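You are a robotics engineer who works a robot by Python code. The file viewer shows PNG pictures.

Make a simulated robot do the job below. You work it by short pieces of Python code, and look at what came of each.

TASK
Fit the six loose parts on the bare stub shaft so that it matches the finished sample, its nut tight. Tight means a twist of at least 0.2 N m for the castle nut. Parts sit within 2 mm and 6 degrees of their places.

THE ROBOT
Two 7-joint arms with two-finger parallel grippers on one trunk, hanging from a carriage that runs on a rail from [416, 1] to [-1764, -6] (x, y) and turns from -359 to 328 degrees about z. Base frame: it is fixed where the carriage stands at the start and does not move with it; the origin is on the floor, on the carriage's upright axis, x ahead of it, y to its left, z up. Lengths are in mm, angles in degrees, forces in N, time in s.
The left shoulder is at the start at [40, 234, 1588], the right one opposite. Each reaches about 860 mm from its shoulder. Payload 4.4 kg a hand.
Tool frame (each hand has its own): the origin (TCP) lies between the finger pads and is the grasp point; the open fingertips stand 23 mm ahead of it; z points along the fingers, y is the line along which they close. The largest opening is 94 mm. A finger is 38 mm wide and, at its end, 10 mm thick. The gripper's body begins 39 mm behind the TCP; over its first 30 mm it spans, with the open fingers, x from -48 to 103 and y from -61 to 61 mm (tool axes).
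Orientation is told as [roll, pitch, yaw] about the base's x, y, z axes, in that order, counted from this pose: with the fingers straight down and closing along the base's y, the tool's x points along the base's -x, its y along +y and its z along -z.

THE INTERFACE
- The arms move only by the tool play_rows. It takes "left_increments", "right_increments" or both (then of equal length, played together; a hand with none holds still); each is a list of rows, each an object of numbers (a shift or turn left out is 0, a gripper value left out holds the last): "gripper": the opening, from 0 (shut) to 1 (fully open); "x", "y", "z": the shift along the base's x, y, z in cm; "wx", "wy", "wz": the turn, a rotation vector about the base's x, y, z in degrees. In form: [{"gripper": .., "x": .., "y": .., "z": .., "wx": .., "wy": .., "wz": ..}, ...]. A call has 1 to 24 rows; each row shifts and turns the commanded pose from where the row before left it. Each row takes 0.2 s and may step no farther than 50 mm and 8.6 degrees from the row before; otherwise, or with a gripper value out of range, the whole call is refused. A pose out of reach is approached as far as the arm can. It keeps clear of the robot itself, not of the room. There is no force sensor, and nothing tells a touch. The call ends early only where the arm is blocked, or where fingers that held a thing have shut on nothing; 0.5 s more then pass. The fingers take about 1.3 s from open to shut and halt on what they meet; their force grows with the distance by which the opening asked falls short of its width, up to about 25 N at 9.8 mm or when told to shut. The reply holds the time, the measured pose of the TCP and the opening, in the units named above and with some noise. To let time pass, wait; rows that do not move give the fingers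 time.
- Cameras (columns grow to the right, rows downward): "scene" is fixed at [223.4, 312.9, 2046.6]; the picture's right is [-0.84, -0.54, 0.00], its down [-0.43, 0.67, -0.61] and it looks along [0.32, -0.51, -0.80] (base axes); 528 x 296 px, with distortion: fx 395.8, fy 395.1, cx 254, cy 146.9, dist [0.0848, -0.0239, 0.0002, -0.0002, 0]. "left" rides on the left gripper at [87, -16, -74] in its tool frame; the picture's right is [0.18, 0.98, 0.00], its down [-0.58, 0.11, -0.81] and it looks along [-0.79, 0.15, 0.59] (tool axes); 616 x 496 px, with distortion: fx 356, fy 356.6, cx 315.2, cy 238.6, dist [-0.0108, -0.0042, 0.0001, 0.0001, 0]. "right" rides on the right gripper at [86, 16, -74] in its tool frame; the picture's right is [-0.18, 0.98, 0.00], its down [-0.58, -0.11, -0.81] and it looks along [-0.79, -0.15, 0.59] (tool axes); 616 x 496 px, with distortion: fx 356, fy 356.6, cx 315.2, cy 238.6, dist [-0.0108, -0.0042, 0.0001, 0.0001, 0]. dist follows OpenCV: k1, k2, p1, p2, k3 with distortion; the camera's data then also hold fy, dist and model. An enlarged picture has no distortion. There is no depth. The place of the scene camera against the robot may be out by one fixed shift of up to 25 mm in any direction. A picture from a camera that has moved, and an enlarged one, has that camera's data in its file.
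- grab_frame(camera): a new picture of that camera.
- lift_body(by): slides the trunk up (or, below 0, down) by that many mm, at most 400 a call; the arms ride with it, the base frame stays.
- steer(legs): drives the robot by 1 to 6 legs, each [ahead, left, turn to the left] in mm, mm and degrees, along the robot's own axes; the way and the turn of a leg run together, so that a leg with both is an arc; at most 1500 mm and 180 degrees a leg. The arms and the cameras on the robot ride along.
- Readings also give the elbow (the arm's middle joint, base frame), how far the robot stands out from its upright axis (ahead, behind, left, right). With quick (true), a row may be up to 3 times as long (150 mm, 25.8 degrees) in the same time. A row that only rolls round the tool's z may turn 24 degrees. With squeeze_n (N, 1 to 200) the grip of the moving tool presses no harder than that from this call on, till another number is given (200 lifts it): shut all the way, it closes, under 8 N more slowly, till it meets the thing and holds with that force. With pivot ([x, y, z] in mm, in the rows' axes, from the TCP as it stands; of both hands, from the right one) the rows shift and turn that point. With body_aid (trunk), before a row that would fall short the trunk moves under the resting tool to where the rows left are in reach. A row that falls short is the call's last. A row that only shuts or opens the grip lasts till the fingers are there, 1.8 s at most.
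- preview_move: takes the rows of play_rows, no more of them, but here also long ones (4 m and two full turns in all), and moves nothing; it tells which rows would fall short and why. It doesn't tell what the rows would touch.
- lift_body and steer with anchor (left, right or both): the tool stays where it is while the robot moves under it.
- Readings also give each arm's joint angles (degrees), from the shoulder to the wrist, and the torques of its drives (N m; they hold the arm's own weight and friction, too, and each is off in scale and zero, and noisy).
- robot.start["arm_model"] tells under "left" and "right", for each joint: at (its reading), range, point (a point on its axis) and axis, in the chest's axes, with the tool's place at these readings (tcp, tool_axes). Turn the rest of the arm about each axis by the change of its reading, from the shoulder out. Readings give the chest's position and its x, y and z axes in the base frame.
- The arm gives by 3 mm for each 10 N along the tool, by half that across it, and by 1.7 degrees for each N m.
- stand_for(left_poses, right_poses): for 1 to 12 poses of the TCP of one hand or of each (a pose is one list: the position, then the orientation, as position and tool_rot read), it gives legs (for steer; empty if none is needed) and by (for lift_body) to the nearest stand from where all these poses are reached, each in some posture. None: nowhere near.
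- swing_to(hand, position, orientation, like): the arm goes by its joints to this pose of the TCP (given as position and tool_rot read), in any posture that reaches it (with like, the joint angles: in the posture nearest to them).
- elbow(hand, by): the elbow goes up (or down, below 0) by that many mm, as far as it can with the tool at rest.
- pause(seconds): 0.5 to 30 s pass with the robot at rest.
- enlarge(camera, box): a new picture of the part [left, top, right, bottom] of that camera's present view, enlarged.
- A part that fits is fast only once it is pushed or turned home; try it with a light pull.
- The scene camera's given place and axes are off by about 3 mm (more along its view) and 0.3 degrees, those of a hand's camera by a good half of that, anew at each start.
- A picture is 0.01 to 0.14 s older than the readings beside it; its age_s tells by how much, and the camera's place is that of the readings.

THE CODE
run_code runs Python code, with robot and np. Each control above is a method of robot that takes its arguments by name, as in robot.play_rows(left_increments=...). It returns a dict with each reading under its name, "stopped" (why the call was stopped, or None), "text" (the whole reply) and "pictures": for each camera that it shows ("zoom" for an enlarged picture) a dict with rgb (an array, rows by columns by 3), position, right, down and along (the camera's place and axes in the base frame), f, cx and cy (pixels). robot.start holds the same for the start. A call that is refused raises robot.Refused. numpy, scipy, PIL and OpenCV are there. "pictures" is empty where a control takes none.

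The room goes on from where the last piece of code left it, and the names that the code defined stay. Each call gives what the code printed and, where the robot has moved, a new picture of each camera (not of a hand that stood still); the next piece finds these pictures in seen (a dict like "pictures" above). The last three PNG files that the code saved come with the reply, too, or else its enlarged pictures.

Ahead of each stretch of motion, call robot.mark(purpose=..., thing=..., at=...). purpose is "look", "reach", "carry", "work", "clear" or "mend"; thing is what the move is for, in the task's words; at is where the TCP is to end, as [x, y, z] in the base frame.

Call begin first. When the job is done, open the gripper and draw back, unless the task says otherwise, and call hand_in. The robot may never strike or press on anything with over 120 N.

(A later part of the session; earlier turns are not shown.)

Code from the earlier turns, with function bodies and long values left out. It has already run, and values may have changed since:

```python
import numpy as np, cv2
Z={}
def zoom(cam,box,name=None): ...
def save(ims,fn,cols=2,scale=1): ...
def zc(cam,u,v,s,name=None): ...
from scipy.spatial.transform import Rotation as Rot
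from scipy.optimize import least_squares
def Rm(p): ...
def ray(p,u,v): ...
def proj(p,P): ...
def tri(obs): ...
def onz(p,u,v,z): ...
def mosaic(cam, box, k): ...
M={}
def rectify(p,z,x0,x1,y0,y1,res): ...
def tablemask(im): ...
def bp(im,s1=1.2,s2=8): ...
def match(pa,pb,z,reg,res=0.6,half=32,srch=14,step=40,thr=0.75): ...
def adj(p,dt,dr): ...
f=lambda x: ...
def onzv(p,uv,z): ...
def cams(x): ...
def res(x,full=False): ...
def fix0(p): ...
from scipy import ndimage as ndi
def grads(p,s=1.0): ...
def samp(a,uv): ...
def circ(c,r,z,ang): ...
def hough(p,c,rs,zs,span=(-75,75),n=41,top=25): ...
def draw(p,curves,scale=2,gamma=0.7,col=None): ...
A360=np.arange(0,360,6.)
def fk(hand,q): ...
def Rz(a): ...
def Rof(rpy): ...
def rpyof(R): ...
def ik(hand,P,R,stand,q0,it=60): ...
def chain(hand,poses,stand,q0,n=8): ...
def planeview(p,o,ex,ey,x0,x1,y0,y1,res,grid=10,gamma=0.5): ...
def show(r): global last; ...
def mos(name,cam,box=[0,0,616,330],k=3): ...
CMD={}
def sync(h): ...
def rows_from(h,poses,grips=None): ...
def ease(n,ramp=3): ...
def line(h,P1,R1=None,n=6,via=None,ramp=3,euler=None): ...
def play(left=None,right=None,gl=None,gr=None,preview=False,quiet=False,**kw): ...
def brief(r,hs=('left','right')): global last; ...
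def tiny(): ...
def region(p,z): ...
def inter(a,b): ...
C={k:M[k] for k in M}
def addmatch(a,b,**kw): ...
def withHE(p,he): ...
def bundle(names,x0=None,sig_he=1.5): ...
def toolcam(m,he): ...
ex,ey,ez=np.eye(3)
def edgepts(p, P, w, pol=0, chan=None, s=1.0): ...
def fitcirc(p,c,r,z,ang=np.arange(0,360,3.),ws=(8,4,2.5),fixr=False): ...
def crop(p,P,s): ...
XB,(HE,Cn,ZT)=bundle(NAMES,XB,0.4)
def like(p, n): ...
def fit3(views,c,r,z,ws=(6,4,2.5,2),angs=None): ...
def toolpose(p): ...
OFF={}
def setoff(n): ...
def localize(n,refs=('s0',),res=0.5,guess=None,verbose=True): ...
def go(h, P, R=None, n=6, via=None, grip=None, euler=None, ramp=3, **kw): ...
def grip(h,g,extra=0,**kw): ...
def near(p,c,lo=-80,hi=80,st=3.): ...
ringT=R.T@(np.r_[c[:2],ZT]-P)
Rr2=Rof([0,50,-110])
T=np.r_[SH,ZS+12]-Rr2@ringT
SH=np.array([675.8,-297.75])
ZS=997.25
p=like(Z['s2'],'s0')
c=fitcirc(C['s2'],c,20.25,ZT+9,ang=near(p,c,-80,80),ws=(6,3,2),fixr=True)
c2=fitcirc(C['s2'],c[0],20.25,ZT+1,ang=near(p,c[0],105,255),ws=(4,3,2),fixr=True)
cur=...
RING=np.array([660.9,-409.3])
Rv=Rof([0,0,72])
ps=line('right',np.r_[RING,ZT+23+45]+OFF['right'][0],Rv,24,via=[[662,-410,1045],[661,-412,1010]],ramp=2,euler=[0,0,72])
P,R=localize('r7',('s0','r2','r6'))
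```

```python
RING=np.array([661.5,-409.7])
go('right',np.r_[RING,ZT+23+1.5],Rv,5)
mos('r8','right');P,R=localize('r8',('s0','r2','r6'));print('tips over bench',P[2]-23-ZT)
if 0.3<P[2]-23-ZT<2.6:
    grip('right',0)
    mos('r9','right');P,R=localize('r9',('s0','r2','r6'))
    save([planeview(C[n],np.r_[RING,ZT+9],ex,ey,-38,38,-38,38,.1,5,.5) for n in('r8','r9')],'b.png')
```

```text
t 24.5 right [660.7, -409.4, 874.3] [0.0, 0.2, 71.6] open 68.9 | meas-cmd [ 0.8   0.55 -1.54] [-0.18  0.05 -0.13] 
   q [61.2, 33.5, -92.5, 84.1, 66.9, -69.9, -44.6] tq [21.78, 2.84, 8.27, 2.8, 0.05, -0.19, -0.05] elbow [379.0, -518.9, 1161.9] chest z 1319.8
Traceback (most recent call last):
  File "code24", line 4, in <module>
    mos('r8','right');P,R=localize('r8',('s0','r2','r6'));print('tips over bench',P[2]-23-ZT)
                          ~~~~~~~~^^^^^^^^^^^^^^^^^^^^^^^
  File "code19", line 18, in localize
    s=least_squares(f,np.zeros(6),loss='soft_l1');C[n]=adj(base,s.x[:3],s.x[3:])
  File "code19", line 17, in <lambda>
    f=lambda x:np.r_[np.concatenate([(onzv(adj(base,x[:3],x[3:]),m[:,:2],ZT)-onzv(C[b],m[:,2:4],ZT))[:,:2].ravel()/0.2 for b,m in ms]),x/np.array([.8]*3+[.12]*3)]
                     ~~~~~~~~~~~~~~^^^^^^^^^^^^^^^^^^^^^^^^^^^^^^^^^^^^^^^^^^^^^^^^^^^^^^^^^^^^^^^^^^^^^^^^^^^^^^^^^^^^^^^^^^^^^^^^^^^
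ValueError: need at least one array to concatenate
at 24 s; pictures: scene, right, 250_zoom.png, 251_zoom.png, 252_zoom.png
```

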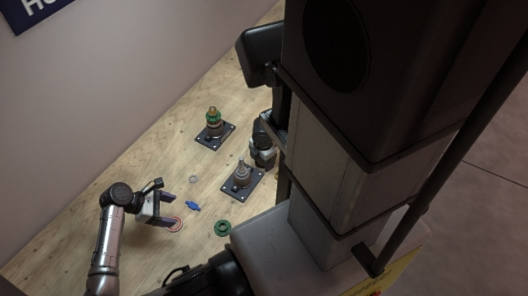

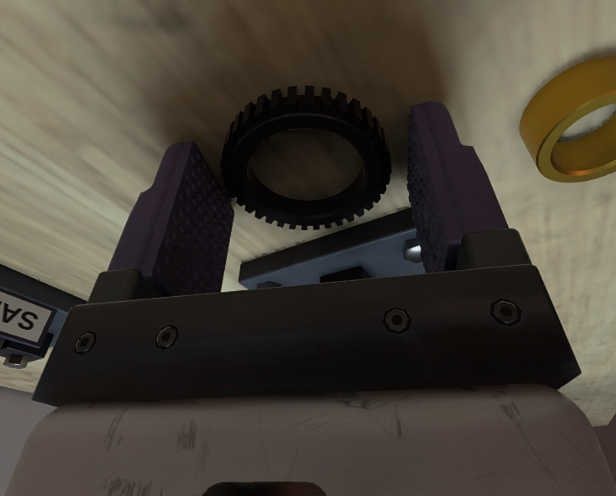

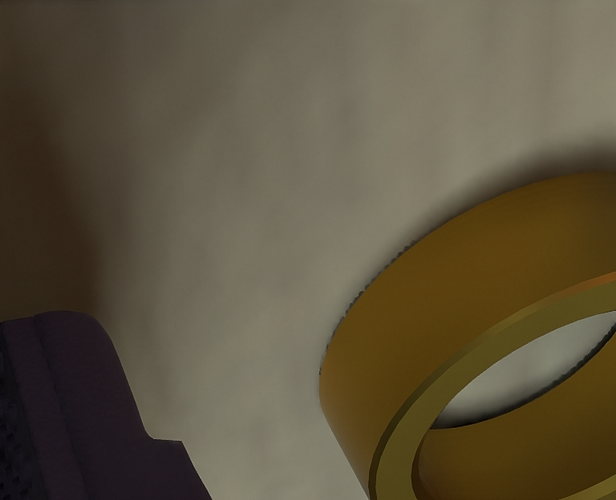

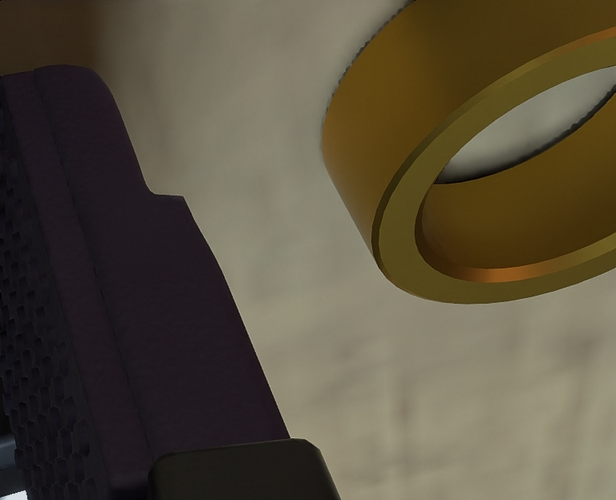

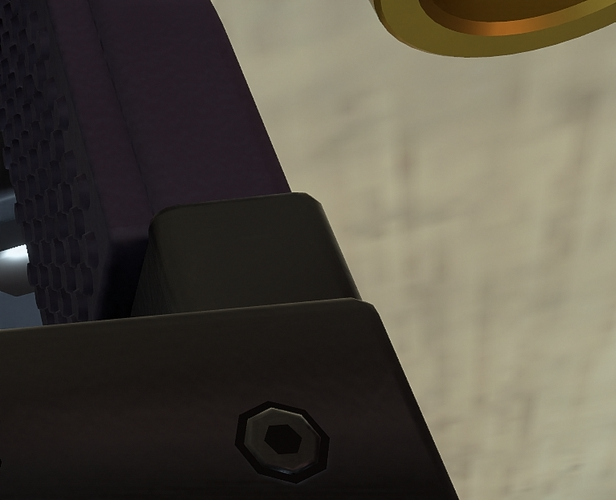

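```python
def edges2(p,P,w,thr=0.25):
    uv=proj(p,P);t=np.gradient(uv,axis=0);t/=np.linalg.norm(t,axis=1,keepdims=True);nr=np.c_[t[:,1],-t[:,0]]
    if 'rt' not in p: p['rt']=cv2.GaussianBlur(p['rgb'].astype(np.float32),(0,0),1.0)
    d=np.arange(-w,w+.01,.25);pr=samp(p['rt'],uv[:,None]+d[None,:,None]*nr[:,None])
    g=np.linalg.norm(np.gradient(pr,axis=1),axis=2)*4/np.sqrt(pr.mean((1,2))+5)[:,None];g=ndi.gaussian_filter1d(g,2,axis=1);k=g.argmax(1)
    H,W=p['rgb'].shape[:2]
    ok=(k>0)&(k<len(d)-1)&(g.max(1)>thr)&(uv[:,0]>w+6)&(uv[:,1]>w+6)&(uv[:,0]<W-w-6)&(uv[:,1]<H-w-6)
    kk=np.clip(k,1,len(d)-2);i=np.arange(len(k));a,b,c=g[i,kk-1],g[i,kk],g[i,kk+1];off=d[kk]+.25*np.clip((a-c)/(2*(a-2*b+c)-1e-9),-.5,.5)
    return uv+off[:,None]*nr,nr,ok
def fitmodel(views,curves,c0,ws=(10,5,3,2),tilt=None,prior=(5,5,5),R0=np.eye(3)):
    # curves: one list of local 3D polylines per view; finds the shift (and turn, with the given sigmas)
    c0=np.array(c0,float);x=np.zeros(6);sg=np.r_[prior,tilt if tilt is not None else [1e-3]*3]
    W=lambda x,Q:c0+x[:3]+Q@(Rot.from_rotvec(np.radians(x[3:])).as_matrix()@R0).T
    for w in ws:
        E=[]
        for p,cs in zip(views,curves):
            for Q in cs:
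                e,nr,ok=edges2(p,W(x,Q),w);E.append((p,Q[ok],e[ok],nr[ok]))
        f=lambda x:[((proj(p,W(x,Q))-e)*nr).sum(1) if len(Q) else np.zeros(0) for p,Q,e,nr in E]
        s=least_squares(lambda y:np.r_[np.concatenate(f(y*sg)),np.tile(y/10,100)],x/sg,loss='cauchy',f_scale=max(0.6,w/6));x=s.x*sg
    info=[(len(v),round(float(np.median(v)),1),round(float(np.median(abs(v))),1)) for v in f(x) if len(v)]
    return c0+x[:3],x[3:],info,[[W(x,Q) for Q in cs] for cs in curves]
def arcs(p,c,spec): return [circ([0,0],r,z,near(p,c,lo,hi)) for r,z,lo,hi in spec]
def crop(p,P,s):
    u,v=proj(p,P)[0];q={k:w for k,w in p.items() if k not in('sq','rt')};u0,v0=max(0,int(u-s)),max(0,int(v-s))
    q['rgb']=p['rgb'][v0:v0+2*s,u0:u0+2*s].copy();q['cx']=p['cx']-u0;q['cy']=p['cy']-v0;return q
RINGM=[(20.25,7.85,-70,70),(20.25,1.15,110,250)]
c,_,info,cur=fitmodel([C['r8']],[arcs(C['r8'],RING,RINGM)],np.r_[RING,ZT],ws=(14,6,3,2))
P,R=toolpose(C['r8']);t=R.T@(c-P);print('ring bottom in tool',t,info)
if 23.2<t[2]<26 and abs(t[1])<2:
    grip('right',0);mos('r9','right');C['r9']=withHE(M['r9'],HE['right'])
    c,_,info,cur=fitmodel([C['r9']],[arcs(C['r9'],RING,RINGM)],np.r_[RING,ZT],ws=(14,6,3,2))
    P,R=toolpose(C['r9']);ringT=R.T@(c-P);print('ring bottom in tool',ringT,info)
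    save([draw(crop(C['r9'],c,350),cur[0],1,.5)],'a.png',1)
```

```text
ring bottom in tool [-1.24 -1.23 27.41] [(35, -0.1, 0.5), (47, -0.1, 0.3)]
at 24 s; pictures: none, as the robot has not moved
```

```python
def tablemask(im):
    f=cv2.GaussianBlur(im,(0,0),1).astype(float); r,g,b=f[...,0],f[...,1],f[...,2]
    m=(g>45)&(r/(g+1)>0.95)&(r/(g+1)<1.3)&(b/(g+1)>0.6)&(b/(g+1)<0.93)
    return cv2.erode(m.astype(np.uint8),np.ones((5,5),np.uint8))
p=C['r8'];SP=np.array([576.19,-387.18])
save([draw(crop(p,c,350),cur[0],1,.4),planeview(p,np.r_[RING,ZT+9],ex,ey,-35,35,-35,35,.1,5,.4),planeview(p,np.r_[SP,ZT+16],ex,ey,-21,21,-21,21,.06,5,.7),planeview(C['r7'],np.r_[SP,ZT+16],ex,ey,-21,21,-21,21,.06,5,.7)],'a.png')
print(c,toolpose(p)[0])
try: localize('r8',('s0','r2','r6','r7'),res=0.35)
except Exception as e: print(e)
```

```text
[ 661.9  -406.89  848.43] [ 660.4  -407.69  875.84]
r8 loc [ 0.49 -1.61  0.09  0.   -0.12  0.09] [('s0', 27), ('r2', 30), ('r6', 14), ('r7', 32)] med 0.04 sd [0.1  0.11 0.12 0.04 0.02 0.03]
r8 true tcp [ 660.91 -409.23  876.03] [ 0.02 -0.03 71.7 ] cmd-true [-1.01 -0.72 -0.18] [-0.04  0.01  0.03]
at 24 s; pictures: a.png
```

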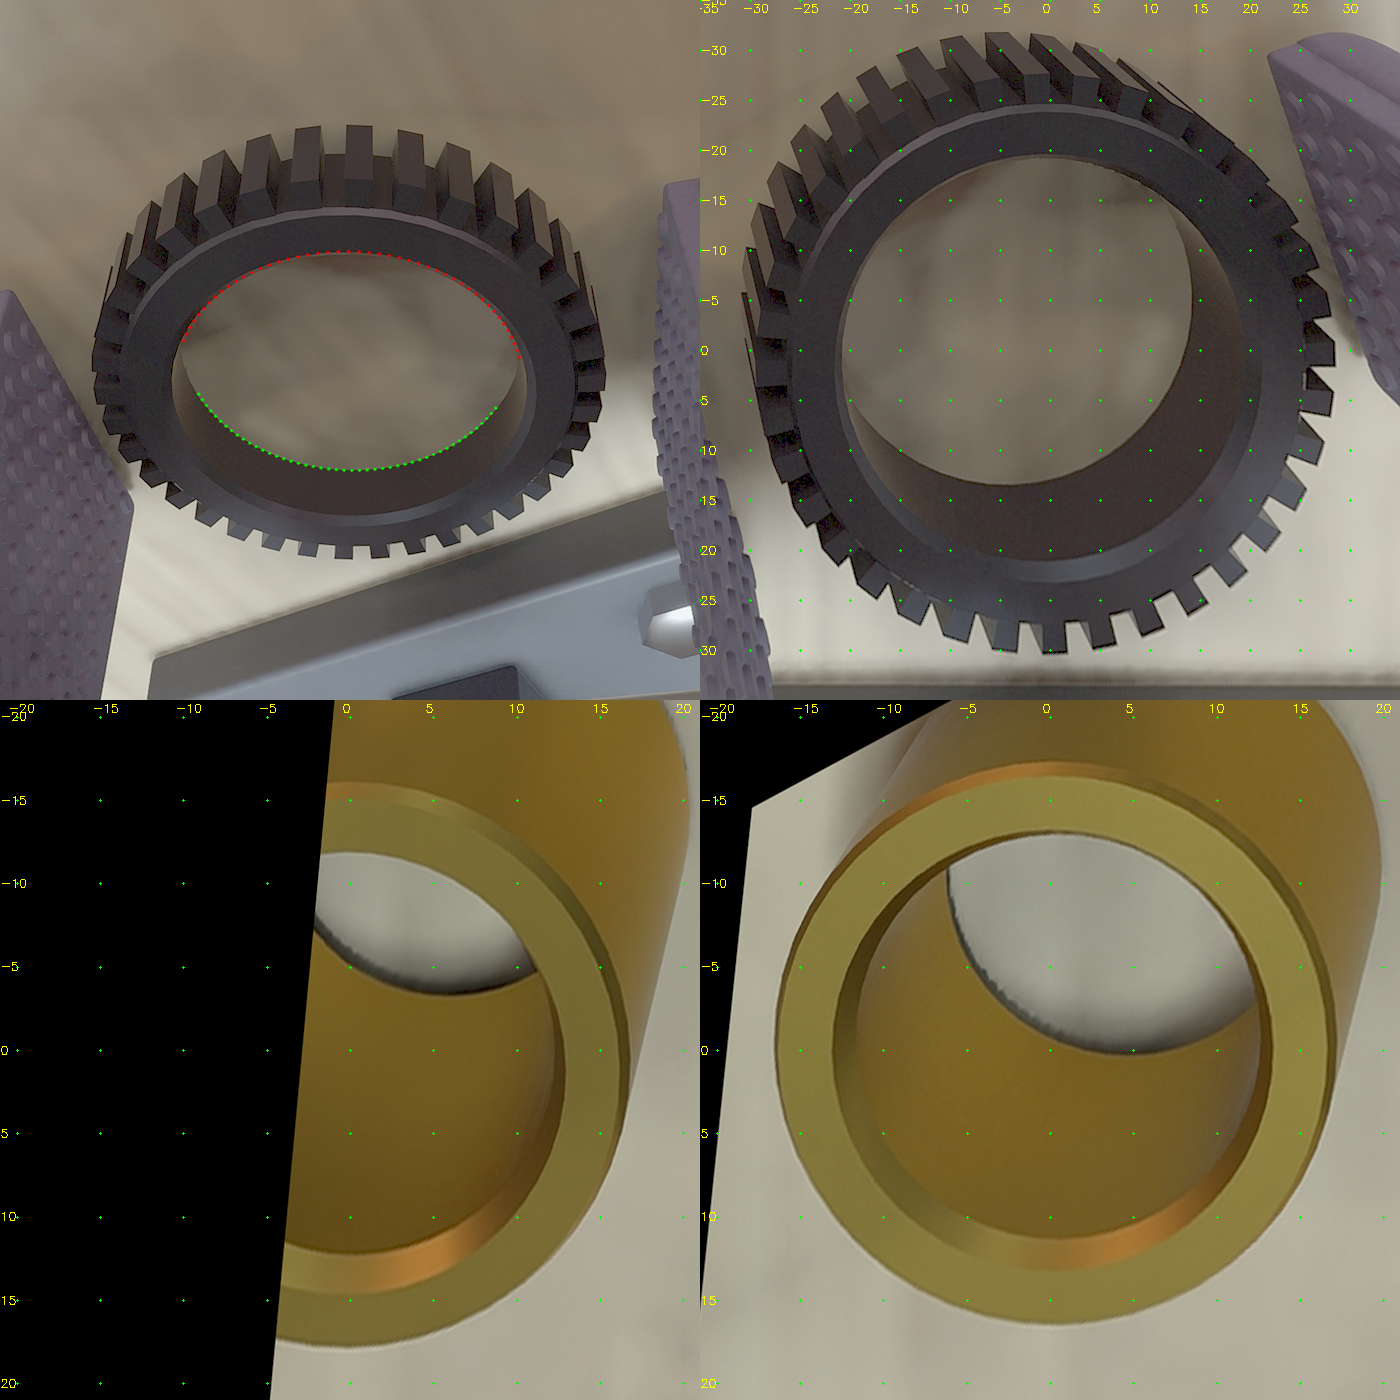

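```python
P1=CMD['right'][0]+[0.4,-0.2,-1.0]
play(right=[(P1,CMD['right'][1])]*2,gr={1:0})
mos('r9','right');P,R=localize('r9',('s0','r2','r6','r7'),res=0.35)
p=C['r9']
for r_,z_,lo,hi in[(21.4,9,60,300),(25.6,9,-80,80),(20.25,8,-70,70),(20.25,1,110,250)]:
    print(fitcirc(p,RING,r_,ZT+z_,ang=near(p,RING,lo,hi),ws=(5,3,2)))
save([planeview(p,np.r_[RING,ZT+9],ex,ey,-35,35,-35,35,.1,5,.4)],'a.png',1)
```

```text
t 25.9 right [660.8, -409.5, 873.5] [-0.1, 0.2, 71.6] open 56.8 | meas-cmd [ 0.5   0.65 -1.34] [-0.21 -0.05 -0.13] 
   q [61.1, 33.3, -92.5, 83.8, 66.8, -69.8, -44.7] tq [21.55, 2.37, 8.68, 2.73, 0.05, -0.17, -0.11] elbow [380.3, -517.7, 1159.4] chest z 1319.8
r9 loc [ 0.27 -1.94  0.09  0.05 -0.02  0.02] [('s0', 39), ('r2', 40), ('r6', 20), ('r7', 37)] med 0.05 sd [0.1  0.11 0.12 0.04 0.01 0.03]
r9 true tcp [ 661.7  -409.47  874.67] [-0.04  0.02 71.67] cmd-true [-1.4  -0.68  0.17] [0.02 0.05 0.07]
(array([ 662.13, -409.21,   21.44]), np.float64(0.0028794264248848123), 28)
(array([ 661.23, -410.54,   25.  ]), np.float64(0.05336720226481795), 26)
(array([ 661.83, -409.77,   20.12]), np.float64(0.04234541217615018), 39)
(array([ 661.63, -410.07,   20.21]), np.float64(0.002764756650215361), 47)
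at 26 s; pictures: scene, right, a.png
```

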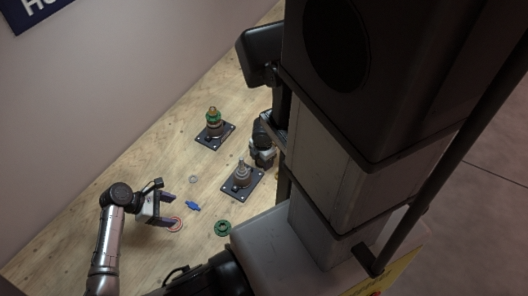

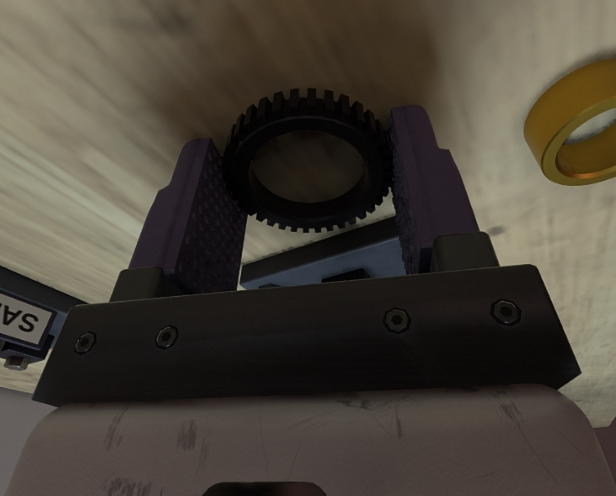

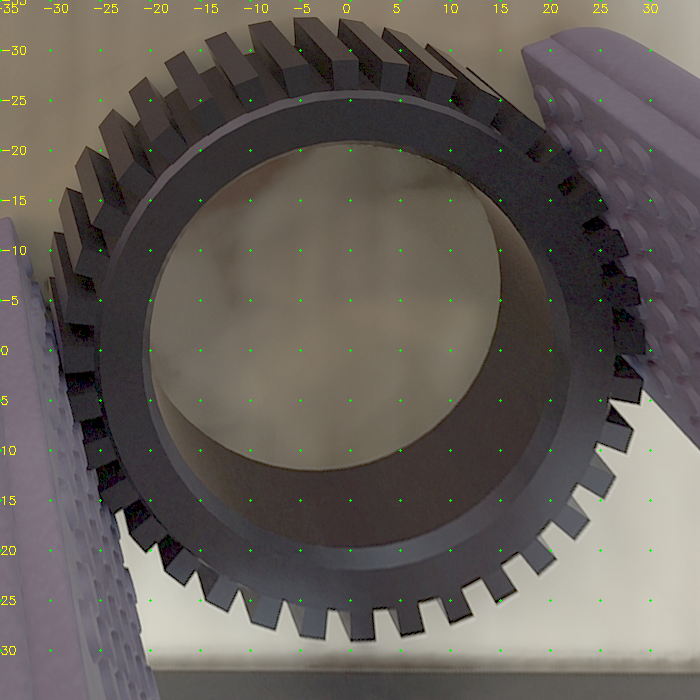

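```python
RINGM=[(20.22,9,-70,70),(20.22,1,110,250)]
c,_,info,cur=fitmodel([C['r9']],[arcs(C['r9'],RING,RINGM)],np.r_[RING,ZT],ws=(6,3,2),prior=(5,5,1e-3));print(c,info)
P,R=toolpose(C['r9']);ringT=R.T@(c-P);print(ringT)
T=np.r_[SH,ZS+10]-Rv@ringT
robot.mark(purpose='carry',thing='toothed ring',at=[float(T[0]),float(T[1]),960])
go('right',T,Rv,13,via=[[661.7,-409.5,1020],[665,-390,1040]])
mos('r10','right');P,R=localize('r10',('s0','l1','r6','l2'))
c,tl,info,cur=fitmodel([C['r10']],[arcs(C['r10'],SH,RINGM)],P+R@ringT,ws=(6,3,2),prior=(5,5,1e-3));print('ring',c,'pred',P+R@ringT,'shaft',SH,info)
zc('scene',241,160,24,'s2');sp=like(Z['s2'],'s0')
save([draw(crop(C['r10'],c,350),cur[0]+[circ(SH,6.55,ZS,A360)],1,.5),draw(sp,[circ(c,29,c[2]+.5,A360),circ(SH,6.55,ZS,A360)],2.4)[:,200:1000]],'a.png')
```

```text
[ 661.63 -410.08  850.55] [(31, -0.1, 0.1), (47, -0.1, 0.1)]
[ 0.6  -0.11 24.12]
t 28.9 right [675.3, -296.6, 1031.5] [-0.1, 0.0, 72.2] open 56.8 | meas-cmd [ 0.82  1.23 -0.04] [-0.05 -0.15  0.13] 
   q [72.7, 28.0, -88.6, 102.7, 73.5, -86.9, -25.4] tq [22.81, 0.72, 10.33, 2.42, 0.19, -0.23, -0.16] elbow [431.1, -509.3, 1220.4] chest z 1321.7
r10 loc [-0.46 -1.53 -0.18 -0.04 -0.    0.01] [('s0', 256), ('l1', 228), ('r6', 128), ('l2', 306)] med 0.05 sd [0.03 0.03 0.02 0.   0.   0.  ]
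r10 true tcp [ 675.77 -296.66 1031.47] [-0.07  0.11 72.11] cmd-true [-1.29 -1.18  0.07] [ 0.15  0.08 -0.05]
ring [ 675.71 -297.28 1007.35] pred [ 675.7  -297.31 1007.35] shaft [ 675.8  -297.75] [(35, -0.0, 0.1), (47, -0.1, 0.1)]
at 29 s; pictures: scene, right, a.png
```

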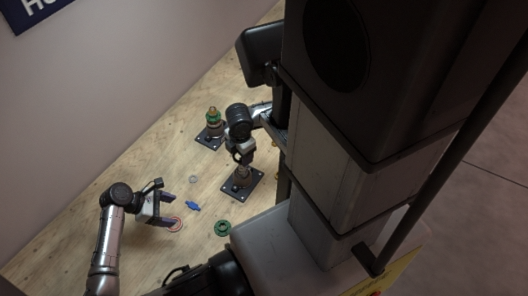

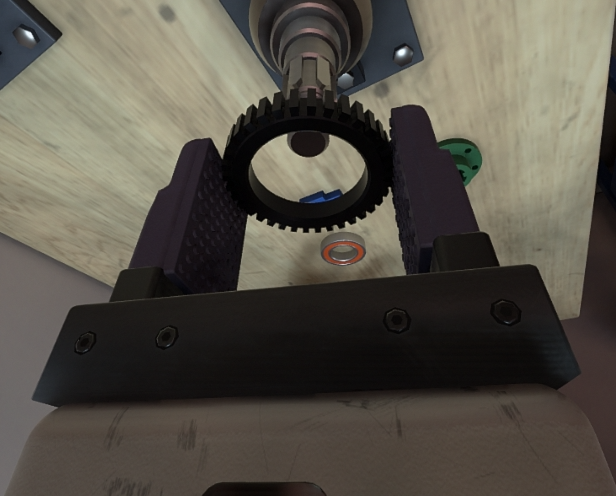

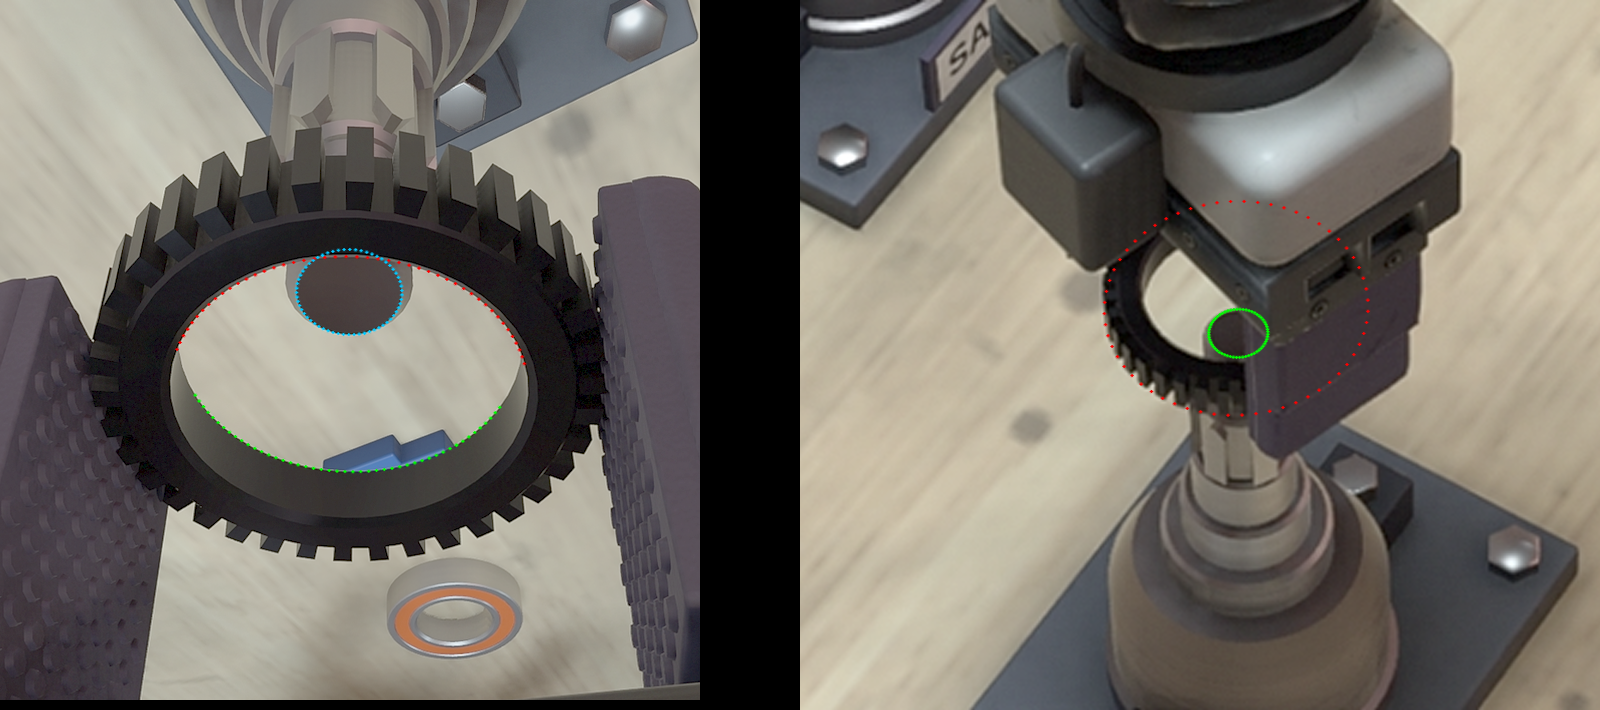

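```python
T=np.r_[SH,0]-Rv@ringT;T[2]=ZS-39+2
go('right',T,Rv,8)
mos('r11','right');P,R=localize('r11',('s0','l1','r6','l2'))
c,tl,info,cur=fitmodel([C['r11']],[arcs(C['r11'],SH,RINGM)],P+R@ringT,ws=(6,3,2),prior=(5,5,1e-3));print('ring',c,'pred',P+R@ringT,'shaft',SH,info)
print(hough(C['r10'],SH,np.arange(7,30,.1),np.arange(905,980,.1),span=(-80,80),top=14)[1])
save([draw(crop(C['r11'],c,350),cur[0]+[circ(SH,20,ZT+61.8,A360)],1,.5)],'a.png',1)
```

```text
t 30.8 right [673.9, -296.6, 958.0] [-0.1, 0.0, 72.2] open 56.8 | meas-cmd [-0.69  1.73 -2.32] [-0.18 -0.18  0.25] 
   q [67.5, 26.7, -92.4, 97.2, 68.1, -80.5, -27.5] tq [22.19, 0.03, 9.34, 2.88, -0.03, -0.08, -0.06] elbow [425.0, -499.4, 1186.4] chest z 1321.6
r11 loc [-0.56 -1.91  2.3   0.07 -0.01  0.07] [('s0', 130), ('l1', 123), ('r6', 81), ('l2', 173)] med 0.04 sd [0.03 0.04 0.03 0.01 0.   0.  ]
r11 true tcp [ 675.58 -297.86  961.24] [-0.07  0.05 72.11] cmd-true [-0.99 -0.46 -0.92] [ 0.22  0.13 -0.16]
ring [ 675.53 -298.47  937.12] pred [ 675.53 -298.49  937.12] shaft [ 675.8  -297.75] [(31, 0.0, 0.1), (19, 0.1, 0.1)]
[(919.4, 18.6, 0.54), (923.5, 20.0, 1.21), (924.4, 18.7, 0.93), (924.6, 15.0, 0.69), (927.9, 19.9, 0.56), (932.8, 11.4, 0.48), (937.6, 15.1, 0.54), (938.5, 12.0, 0.89), (938.6, 13.8, 1.05), (941.6, 15.0, 0.47), (950.9, 9.3, 0.43), (952.5, 11.9, 0.59), (953.2, 12.2, 0.59), (953.9, 10.8, 0.43)]
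at 31 s; pictures: scene, right, a.png
```

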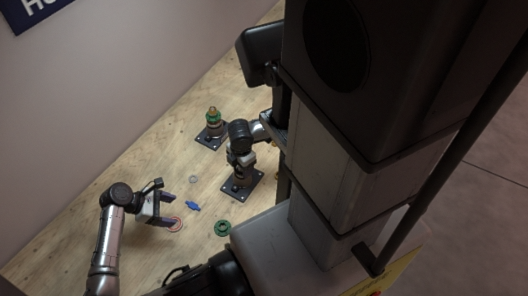

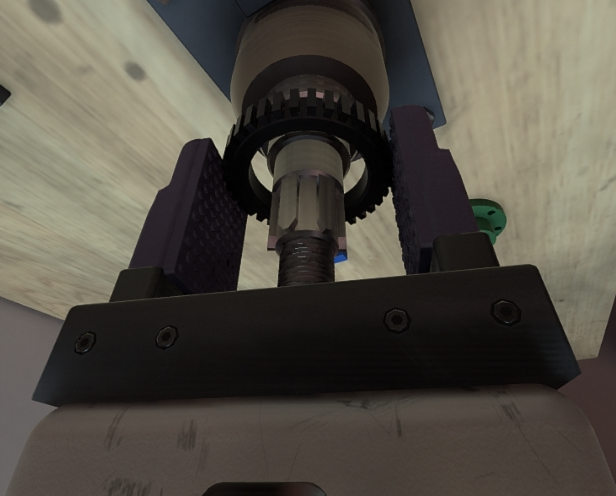

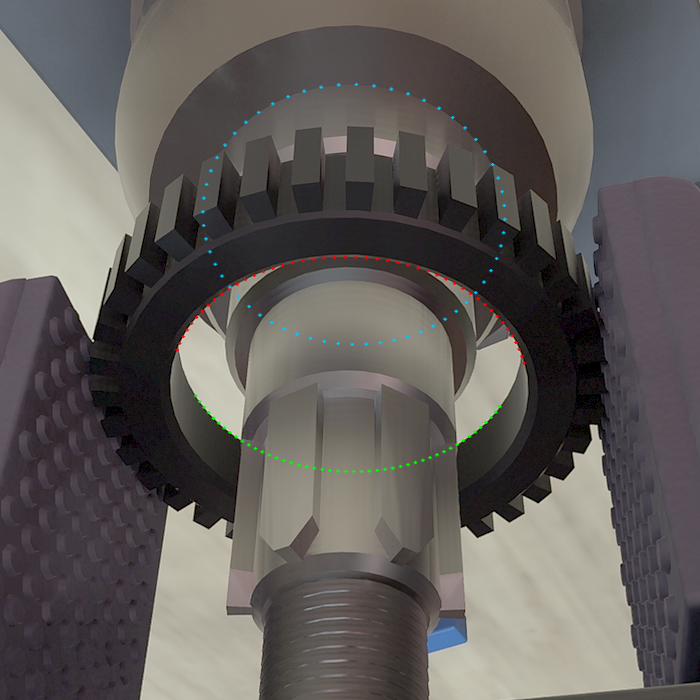

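```python
P1=CMD['right'][0]+[0.27,0.72,-1.3]
play(right=[(P1,CMD['right'][1])]*4,gr={3:0.72})
mos('r12','right');P,R=localize('r12',('s0','l1','r6','l2'))
mos('s3','scene',[215,140,275,200],6);C['s3']=like(M['s3'],'s0')
ZR=ZT+61.85
cur=[circ(SH,29,ZR+.5,A360),circ(SH,21.22,ZR+10,A360),circ(SH,29,ZR+9.5,A360)]
save([draw(crop(C['r12'],np.r_[SH,ZR+20],350),cur,1,.5),draw(C['s3'],cur,2,.6)],'a.png')
```

```text
t 32.1 right [676.9, -297.5, 958.7] [-0.1, 0.0, 72.2] open 67.7 | meas-cmd [ 2.04  0.11 -0.32] [-0.18 -0.18  0.25] 
   q [67.4, 26.5, -92.4, 97.0, 68.0, -80.4, -27.6] tq [21.15, 0.81, 8.88, 2.46, 0.13, -0.16, -0.11] elbow [429.1, -499.3, 1188.1] chest z 1321.6
r12 loc [ 0.06 -1.07 -0.81 -0.1   0.01  0.1 ] [('s0', 111), ('l1', 100), ('r6', 71), ('l2', 145)] med 0.05 sd [0.03 0.04 0.03 0.01 0.   0.01]
r12 true tcp [ 676.3  -296.92  958.82] [-0.08  0.06 72.13] cmd-true [-1.43 -0.68  0.2 ] [ 0.23  0.14 -0.17]
at 32 s; pictures: scene, right, a.png
```

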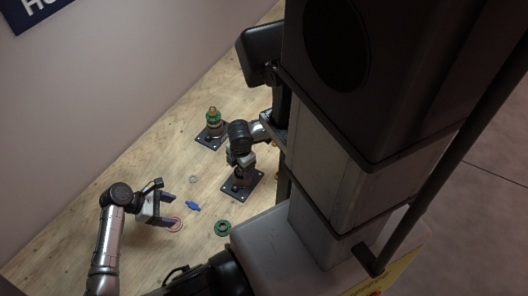

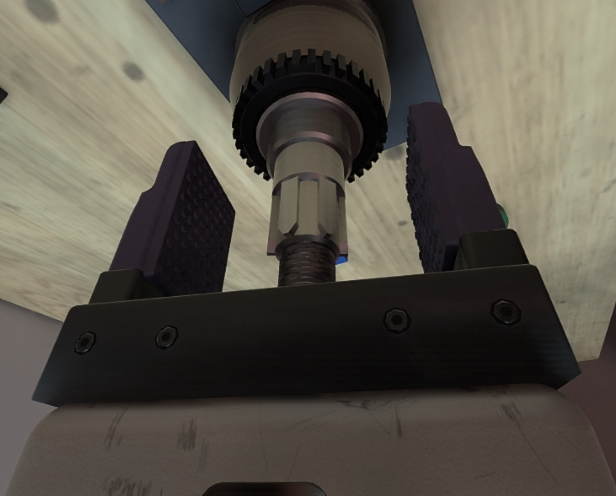

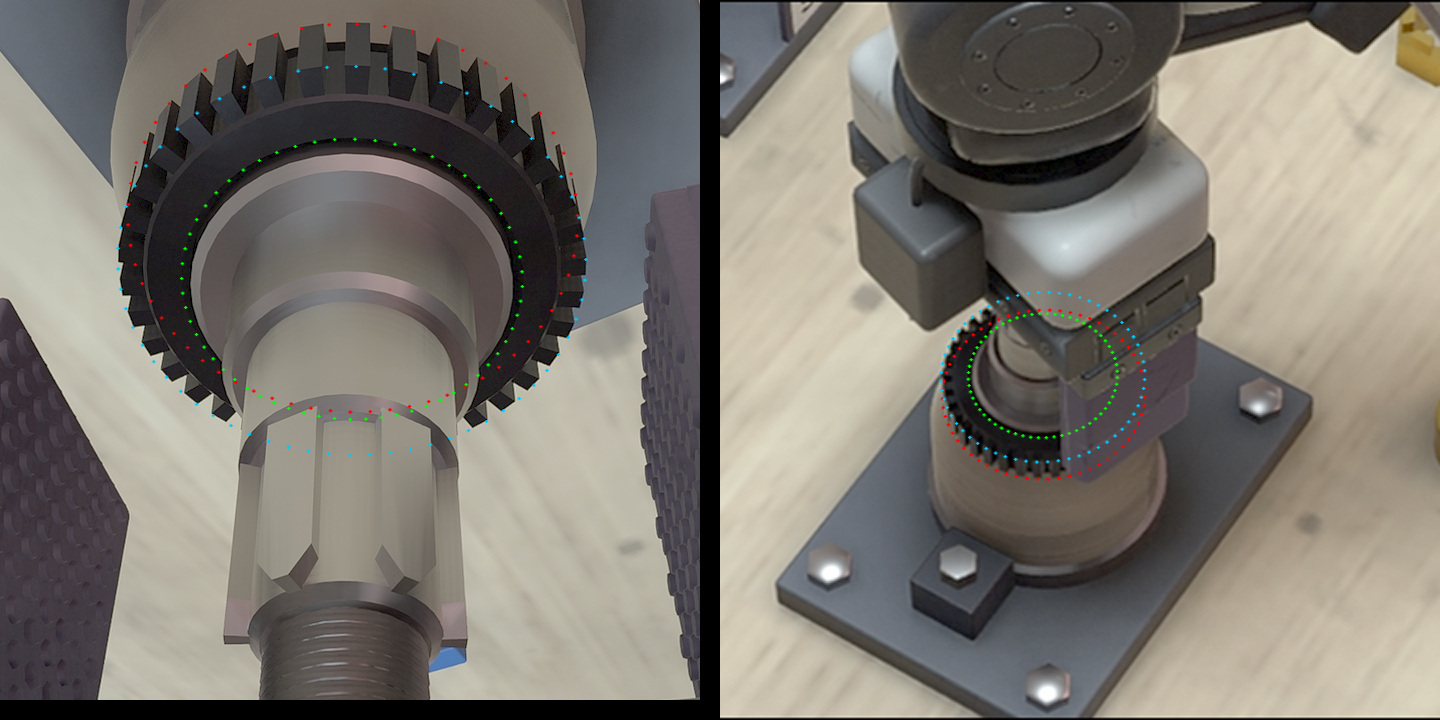

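```python
SM=np.array([885.9,-426.6])
va=[like(Z['l1_sample'],'l1'),like(Z['r_sample'],'r0'),C['r1'],C['s1']]
o=fit3(va,SM,29,961.5,angs=lambda p,x:near(p,x,-80,80),ws=(8,4,3,2));print('flange top',o)
o=fit3(va,SM,27.5,925,angs=lambda p,x:near(p,x,-70,70),ws=(10,6,3,2));print('bearing bottom',o)
SM=o[0][:2]
for p in va[:2]: print([k for k in hough(p,SM,np.arange(14,31,.1),np.arange(905,1000,.1),top=16)[1]])
HUB=np.array([632.2,-115.0]);NUT=np.array([664,-507.])
ims=[planeview(C['l1'],np.r_[SH,974],ex,ey,-20,20,-20,20,.08,5,.7),planeview(C['r12'],np.r_[SH,974],ex,ey,-20,20,-20,20,.08,5,.5),planeview(C['l2'],np.r_[HUB,ZT+22],ex,ey,-20,20,-20,20,.08,5,.6),planeview(like(Z['l_hub'],'l0'),np.r_[HUB,ZT+22],ex,ey,-20,20,-20,20,.08,5,.6),planeview(C['r4'],np.r_[NUT,ZT+19],ex,ey,-20,20,-20,20,.08,5,.7),planeview(C['r2'],np.r_[NUT,ZT+19],ex,ey,-20,20,-20,20,.08,5,.7)]
save(ims,'a.png',3)
```

```text
flange top (array([ 885.87, -426.59,   28.93,  962.22]), np.float64(111.67), np.float64(0.031144920660437947))
bearing bottom (array([ 886.03, -426.64,   27.58,  925.1 ]), np.float64(74.55), np.float64(0.07981516182832848))
[(925.0, 27.5, 3.79), (927.5, 16.4, 0.92), (928.0, 16.9, 0.92), (929.8, 18.8, 0.91), (933.0, 22.1, 0.97), (937.0, 18.6, 2.47), (937.4, 17.7, 2.07), (937.4, 24.2, 1.9), (938.0, 27.2, 1.23), (939.1, 19.2, 1.65), (941.6, 28.2, 0.97), (955.1, 29.0, 1.51), (962.5, 29.3, 1.12), (962.8, 17.3, 1.15), (975.7, 17.2, 1.28), (977.3, 17.0, 1.4)]
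[(925.0, 27.5, 4.19), (928.8, 14.0, 1.22), (934.6, 22.3, 1.46), (935.1, 14.1, 1.46), (935.2, 16.2, 1.69), (937.0, 18.6, 2.1), (937.7, 17.8, 1.79), (937.7, 24.4, 1.84), (938.6, 28.1, 1.42), (938.7, 19.2, 1.68), (955.0, 28.8, 1.53), (961.8, 28.5, 1.23), (962.2, 29.0, 1.23), (962.7, 17.2, 1.24), (974.4, 15.1, 1.17), (977.3, 17.0, 1.45)]
at 32 s; pictures: a.png
```

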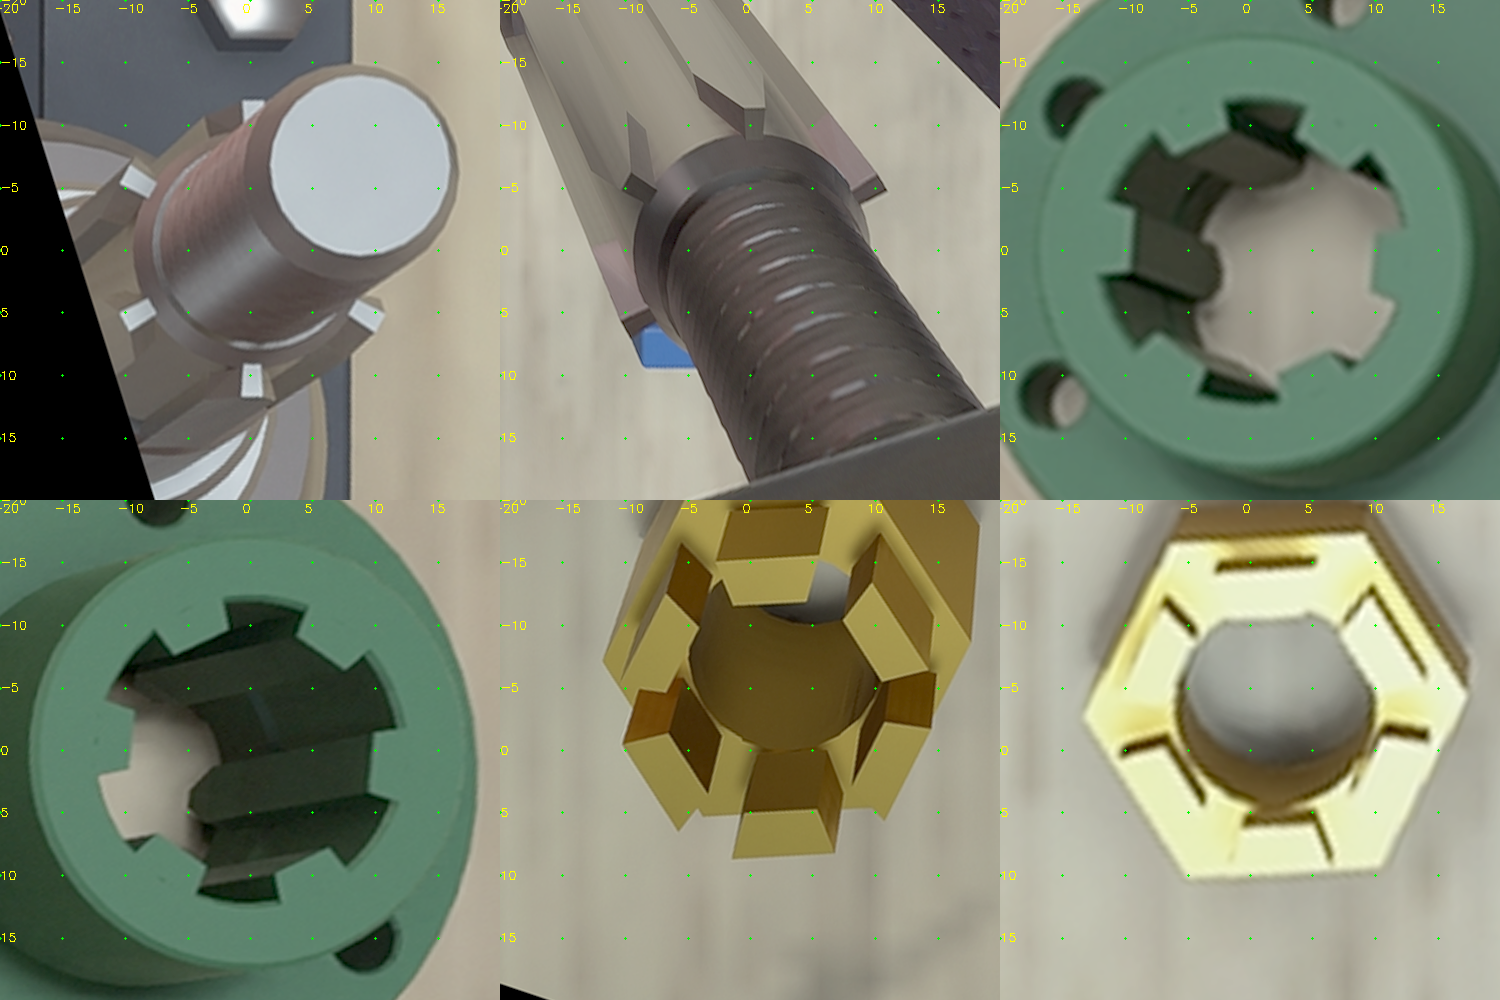

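```python
BEAR=np.array([773.87,-41.19]);RL=Rof([0,0,-20])
def plan(h,P,R=None,n=6,via=None,euler=None,ramp=3):
    o,Ro=OFF[h];ps=line(h,np.array(P)+o,None if R is None else Ro@R,n,[np.array(v)+o for v in via] if via else None,ramp,euler)
    if euler is not None: ps[-1]=(ps[-1][0],Ro@R)
    return ps
T=np.r_[BEAR,ZT+23+5.5]
robot.mark(purpose='reach',thing='bearing',at=T.tolist())
pl=plan('left',T,RL,14,via=[[776,-40,955],[774,-41,930]],euler=[0,0,-20])
pr=plan('right',[565,-455,1015],Rv,14,via=[[676,-297,1060],[676,-297,1080],[620,-380,1050]])
print(np.array([p for p,_ in pr]))
```

```text
[[ 674.83 -297.62  969.89]
 [ 674.65 -297.81  989.44]
 [ 673.76 -299.05 1013.54]
 [ 671.6  -302.16 1031.76]
 [ 667.73 -307.81 1044.6 ]
 [ 661.8  -316.44 1052.53]
 [ 653.65 -328.3  1056.07]
 [ 643.2  -343.43 1055.73]
 [ 630.52 -361.68 1052.04]
 [ 615.82 -382.69 1045.57]
 [ 599.43 -405.9  1036.88]
 [ 581.82 -430.55 1026.56]
 [ 569.68 -447.32 1019.07]
 [ 563.57 -455.68 1015.2 ]]
at 32 s; pictures: none, as the robot has not moved
```

```python
play(left=pl,right=pr,gl={8:0.73},gr={9:0.53})
mos('l4','left');P,R=localize('l4',('s0','l0','l2','l3'),res=0.35);print('tips over bench',P[2]-23-ZT,'bearing in tool',R.T@(np.r_[BEAR,ZT]-P))
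tiny()
```

```text
t 35.4 left [774.7, -41.1, 876.4] [0.1, -0.1, -20.3] open 69.0 | meas-cmd [ 2.21 -0.08 -0.85] [ 0.17 -0.18 -0.16] 
   q [35.5, 37.2, -61.6, 100.4, 48.1, -87.8, 61.0] tq [12.19, 6.52, 10.42, 3.96, 0.21, -0.3, -0.11] elbow [701.7, 275.3, 1072.2] chest z 1321.0
t 35.4 right [563.8, -455.4, 1015.4] [0.2, -0.2, 71.7] open 49.8 | meas-cmd [0.23 0.28 0.2 ] [ 0.02 -0.01 -0.13] 
   q [71.1, 55.3, -90.0, 111.8, 74.3, -79.7, -42.2] tq [17.35, 2.78, 9.35, 2.26, -0.03, -0.19, -0.01] elbow [273.2, -586.5, 1239.7] chest z 1321.0
l4 loc [-0.76 -0.48  0.44 -0.02 -0.09  0.07] [('s0', 37), ('l0', 48), ('l2', 20), ('l3', 9)] med 0.07 sd [0.07 0.1  0.09 0.02 0.03 0.02]
l4 true tcp [773.5  -41.05 877.7 ] [  0.03  -0.16 -20.31] cmd-true [-1.02  0.03 -0.45] [-0.08  0.21  0.18]
tips over bench 4.151646177284306 bearing in tool [-0.32 -0.02 27.15]
at 35 s; pictures: scene, right, left, t.png
```

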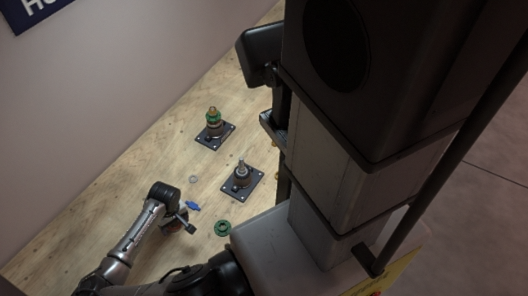

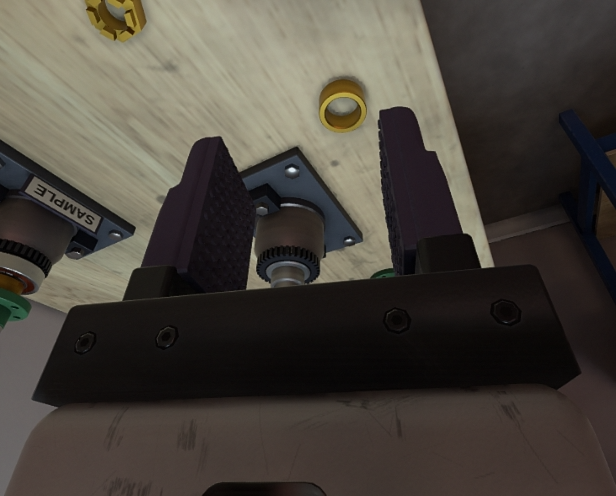

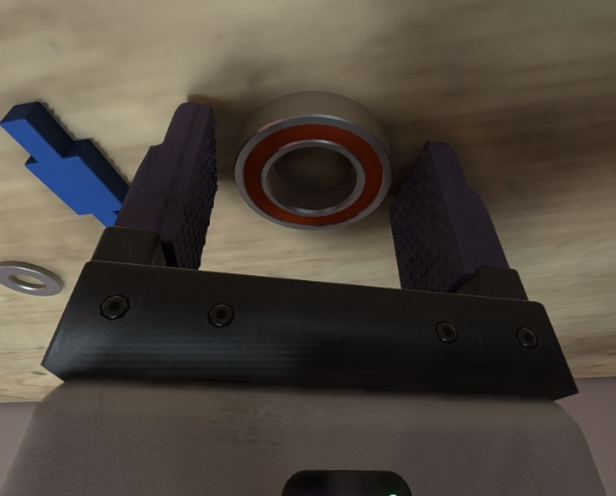

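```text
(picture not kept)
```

```python
grip('left',0)
mos('l5','left');P,R=localize('l5',('s0','l0','l2','l3'),res=0.35)
p=C['l5']
for r_,z_,lo,hi in[(24.3,13,-180,180),(18.2,13,-180,180),(24.3,13,-70,70),(24.3,13,110,250),(18.2,13,-70,70),(18.2,13,110,250)]:
    print(fitcirc(p,BEAR,r_,ZT+z_,ang=near(p,BEAR,lo,hi),ws=(5,3,2)))
save([planeview(p,np.r_[BEAR,ZT+13],ex,ey,-35,35,-35,35,.08,5,.6)],'a.png',1)
```

```text
t 36.7 left [774.5, -40.7, 876.6] [0.0, -0.1, -20.2] open 54.0 | meas-cmd [ 2.01  0.32 -0.65] [ 0.07 -0.14 -0.06] 
   q [35.4, 37.3, -61.6, 100.5, 48.1, -87.8, 61.0] tq [13.12, 5.35, 10.08, 3.6, 0.15, -0.11, -0.05] elbow [702.1, 276.9, 1072.7] chest z 1321.0
l5 loc [-0.59 -0.97  0.77 -0.01 -0.08  0.09] [('s0', 41), ('l0', 56), ('l2', 19), ('l3', 14)] med 0.06 sd [0.06 0.09 0.09 0.01 0.03 0.02]
l5 true tcp [773.44 -41.04 878.18] [ -0.01  -0.14 -20.22] cmd-true [-0.96  0.02 -0.93] [-0.05  0.17  0.08]
(array([774.02, -41.08,  24.44]), np.float64(0.029187027205509253), 93)
(array([774.02, -41.02,  17.98]), np.float64(0.001883832445084721), 117)
(array([773.47, -40.96,  23.95]), np.float64(0.027762905074732558), 46)
(array([773.94, -41.  ,  24.53]), np.float64(0.00704035608115916), 41)
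(array([774.05, -41.03,  18.  ]), np.float64(0.0027259210419465774), 46)
(array([773.96, -41.01,  18.02]), np.float64(0.0026332605848296), 47)
at 37 s; pictures: scene, left, a.png
```

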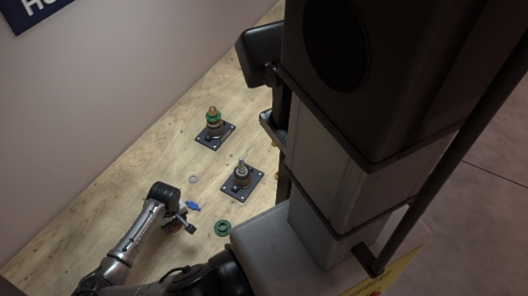

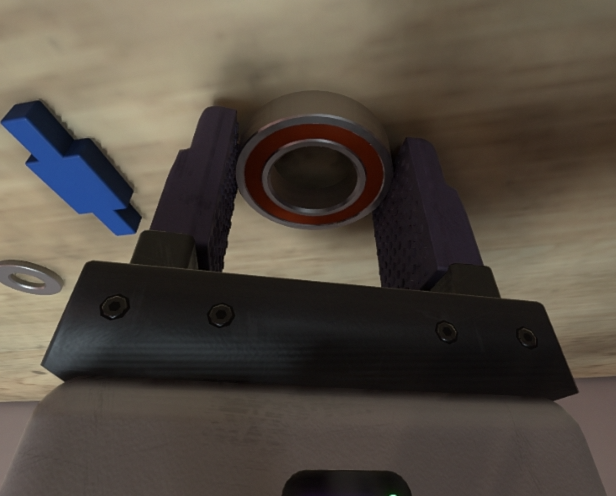

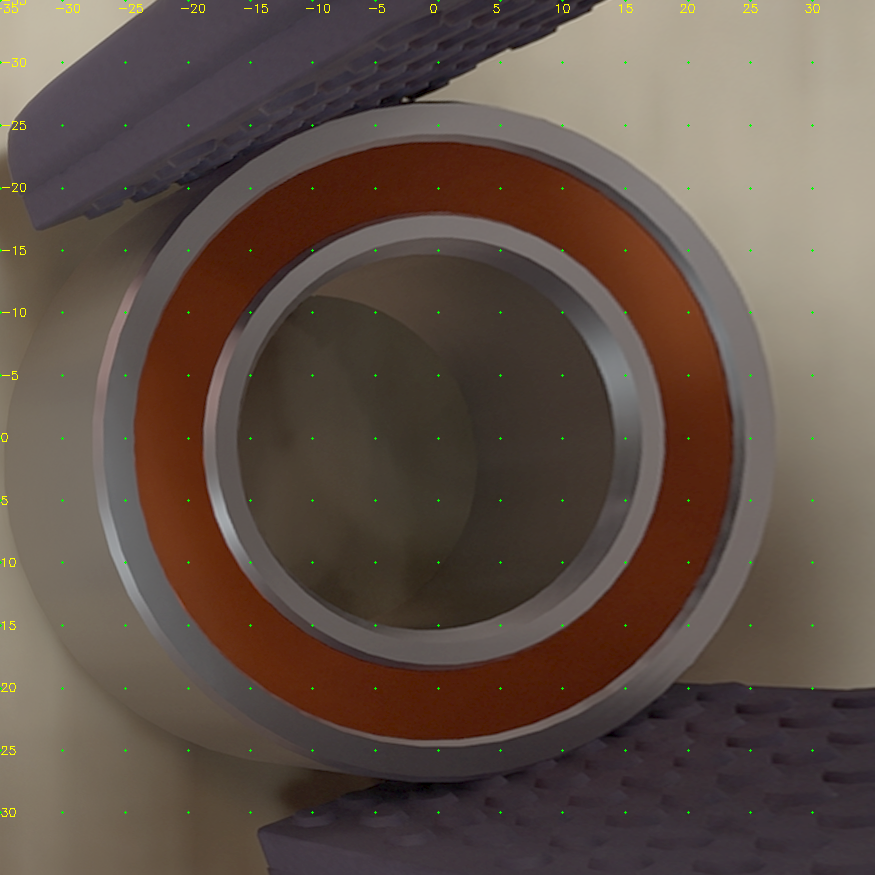

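```python
BEARM=[(18.0,13,-180,180),(24.45,13,-60,60)]
def held(n,partT,model,ws=(6,3,2),tilt=None):
    P,R=toolpose(C[n]);c0=P+R@partT
    c,tl,info,cur=fitmodel([C[n]],[arcs(C[n],c0,model)],c0,ws=ws,prior=(5,5,1e-3),tilt=tilt)
    print('part',c,'minus predicted',c-c0,'minus axis',c[:2]-SH,'tilt',tl,info);return c,cur[0]
P,R=toolpose(C['l5']);bearT=R.T@(np.array([774.02,-41.03,ZT])-P);print(bearT);held('l5',bearT,BEARM)
RL=R.copy()
T=np.r_[SH,ZS+8]-RL@bearT
robot.mark(purpose='carry',thing='bearing',at=[float(T[0]),float(T[1]),960])
go('left',T,RL,14,via=[[773,-45,1010],[720,-190,1055]])
REFS=('s0','l1','r6','r2')
mos('l6','left');localize('l6',REFS);c,cur=held('l6',bearT,BEARM)
save([draw(crop(C['l6'],c,350),cur+[circ(SH,6.55,ZS,A360)],1,.5)],'a.png',1)
```

```text
[-0.47  0.22 27.64]
part [774.03 -41.03 850.55] minus predicted [ 0.01  0.   -0.  ] minus axis [ 98.23 256.72] tilt [ 0.  0. -0.] [(120, -0.2, 0.2), (32, 0.1, 0.3)]
t 39.9 left [675.6, -299.0, 1032.2] [0.0, 0.0, -20.2] open 54.0 | meas-cmd [ 1.33 -1.26  0.25] [ 0.11 -0.05 -0.06] 
   q [63.3, 3.8, -75.8, 85.4, 62.0, -98.9, 84.1] tq [17.83, -4.83, 12.52, 2.58, -0.03, -0.03, -0.18] elbow [728.4, 23.3, 1157.5] chest z 1320.9
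l6 loc [ 0.61  0.78 -0.2   0.07  0.01 -0.  ] [('s0', 451), ('l1', 279), ('r6', 8), ('r2', 270)] med 0.05 sd [0.02 0.02 0.02 0.   0.   0.  ]
l6 true tcp [ 675.35 -297.54 1032.49] [  0.06  -0.12 -20.19] cmd-true [-1.09 -0.2  -0.54] [-0.12  0.18  0.05]
part [ 675.95 -297.5  1004.86] minus predicted [ 0.02 -0.01 -0.  ] minus axis [0.15 0.25] tilt [0. 0. 0.] [(118, -0.2, 0.2), (32, 0.0, 0.3)]
at 40 s; pictures: scene, left, a.png
```

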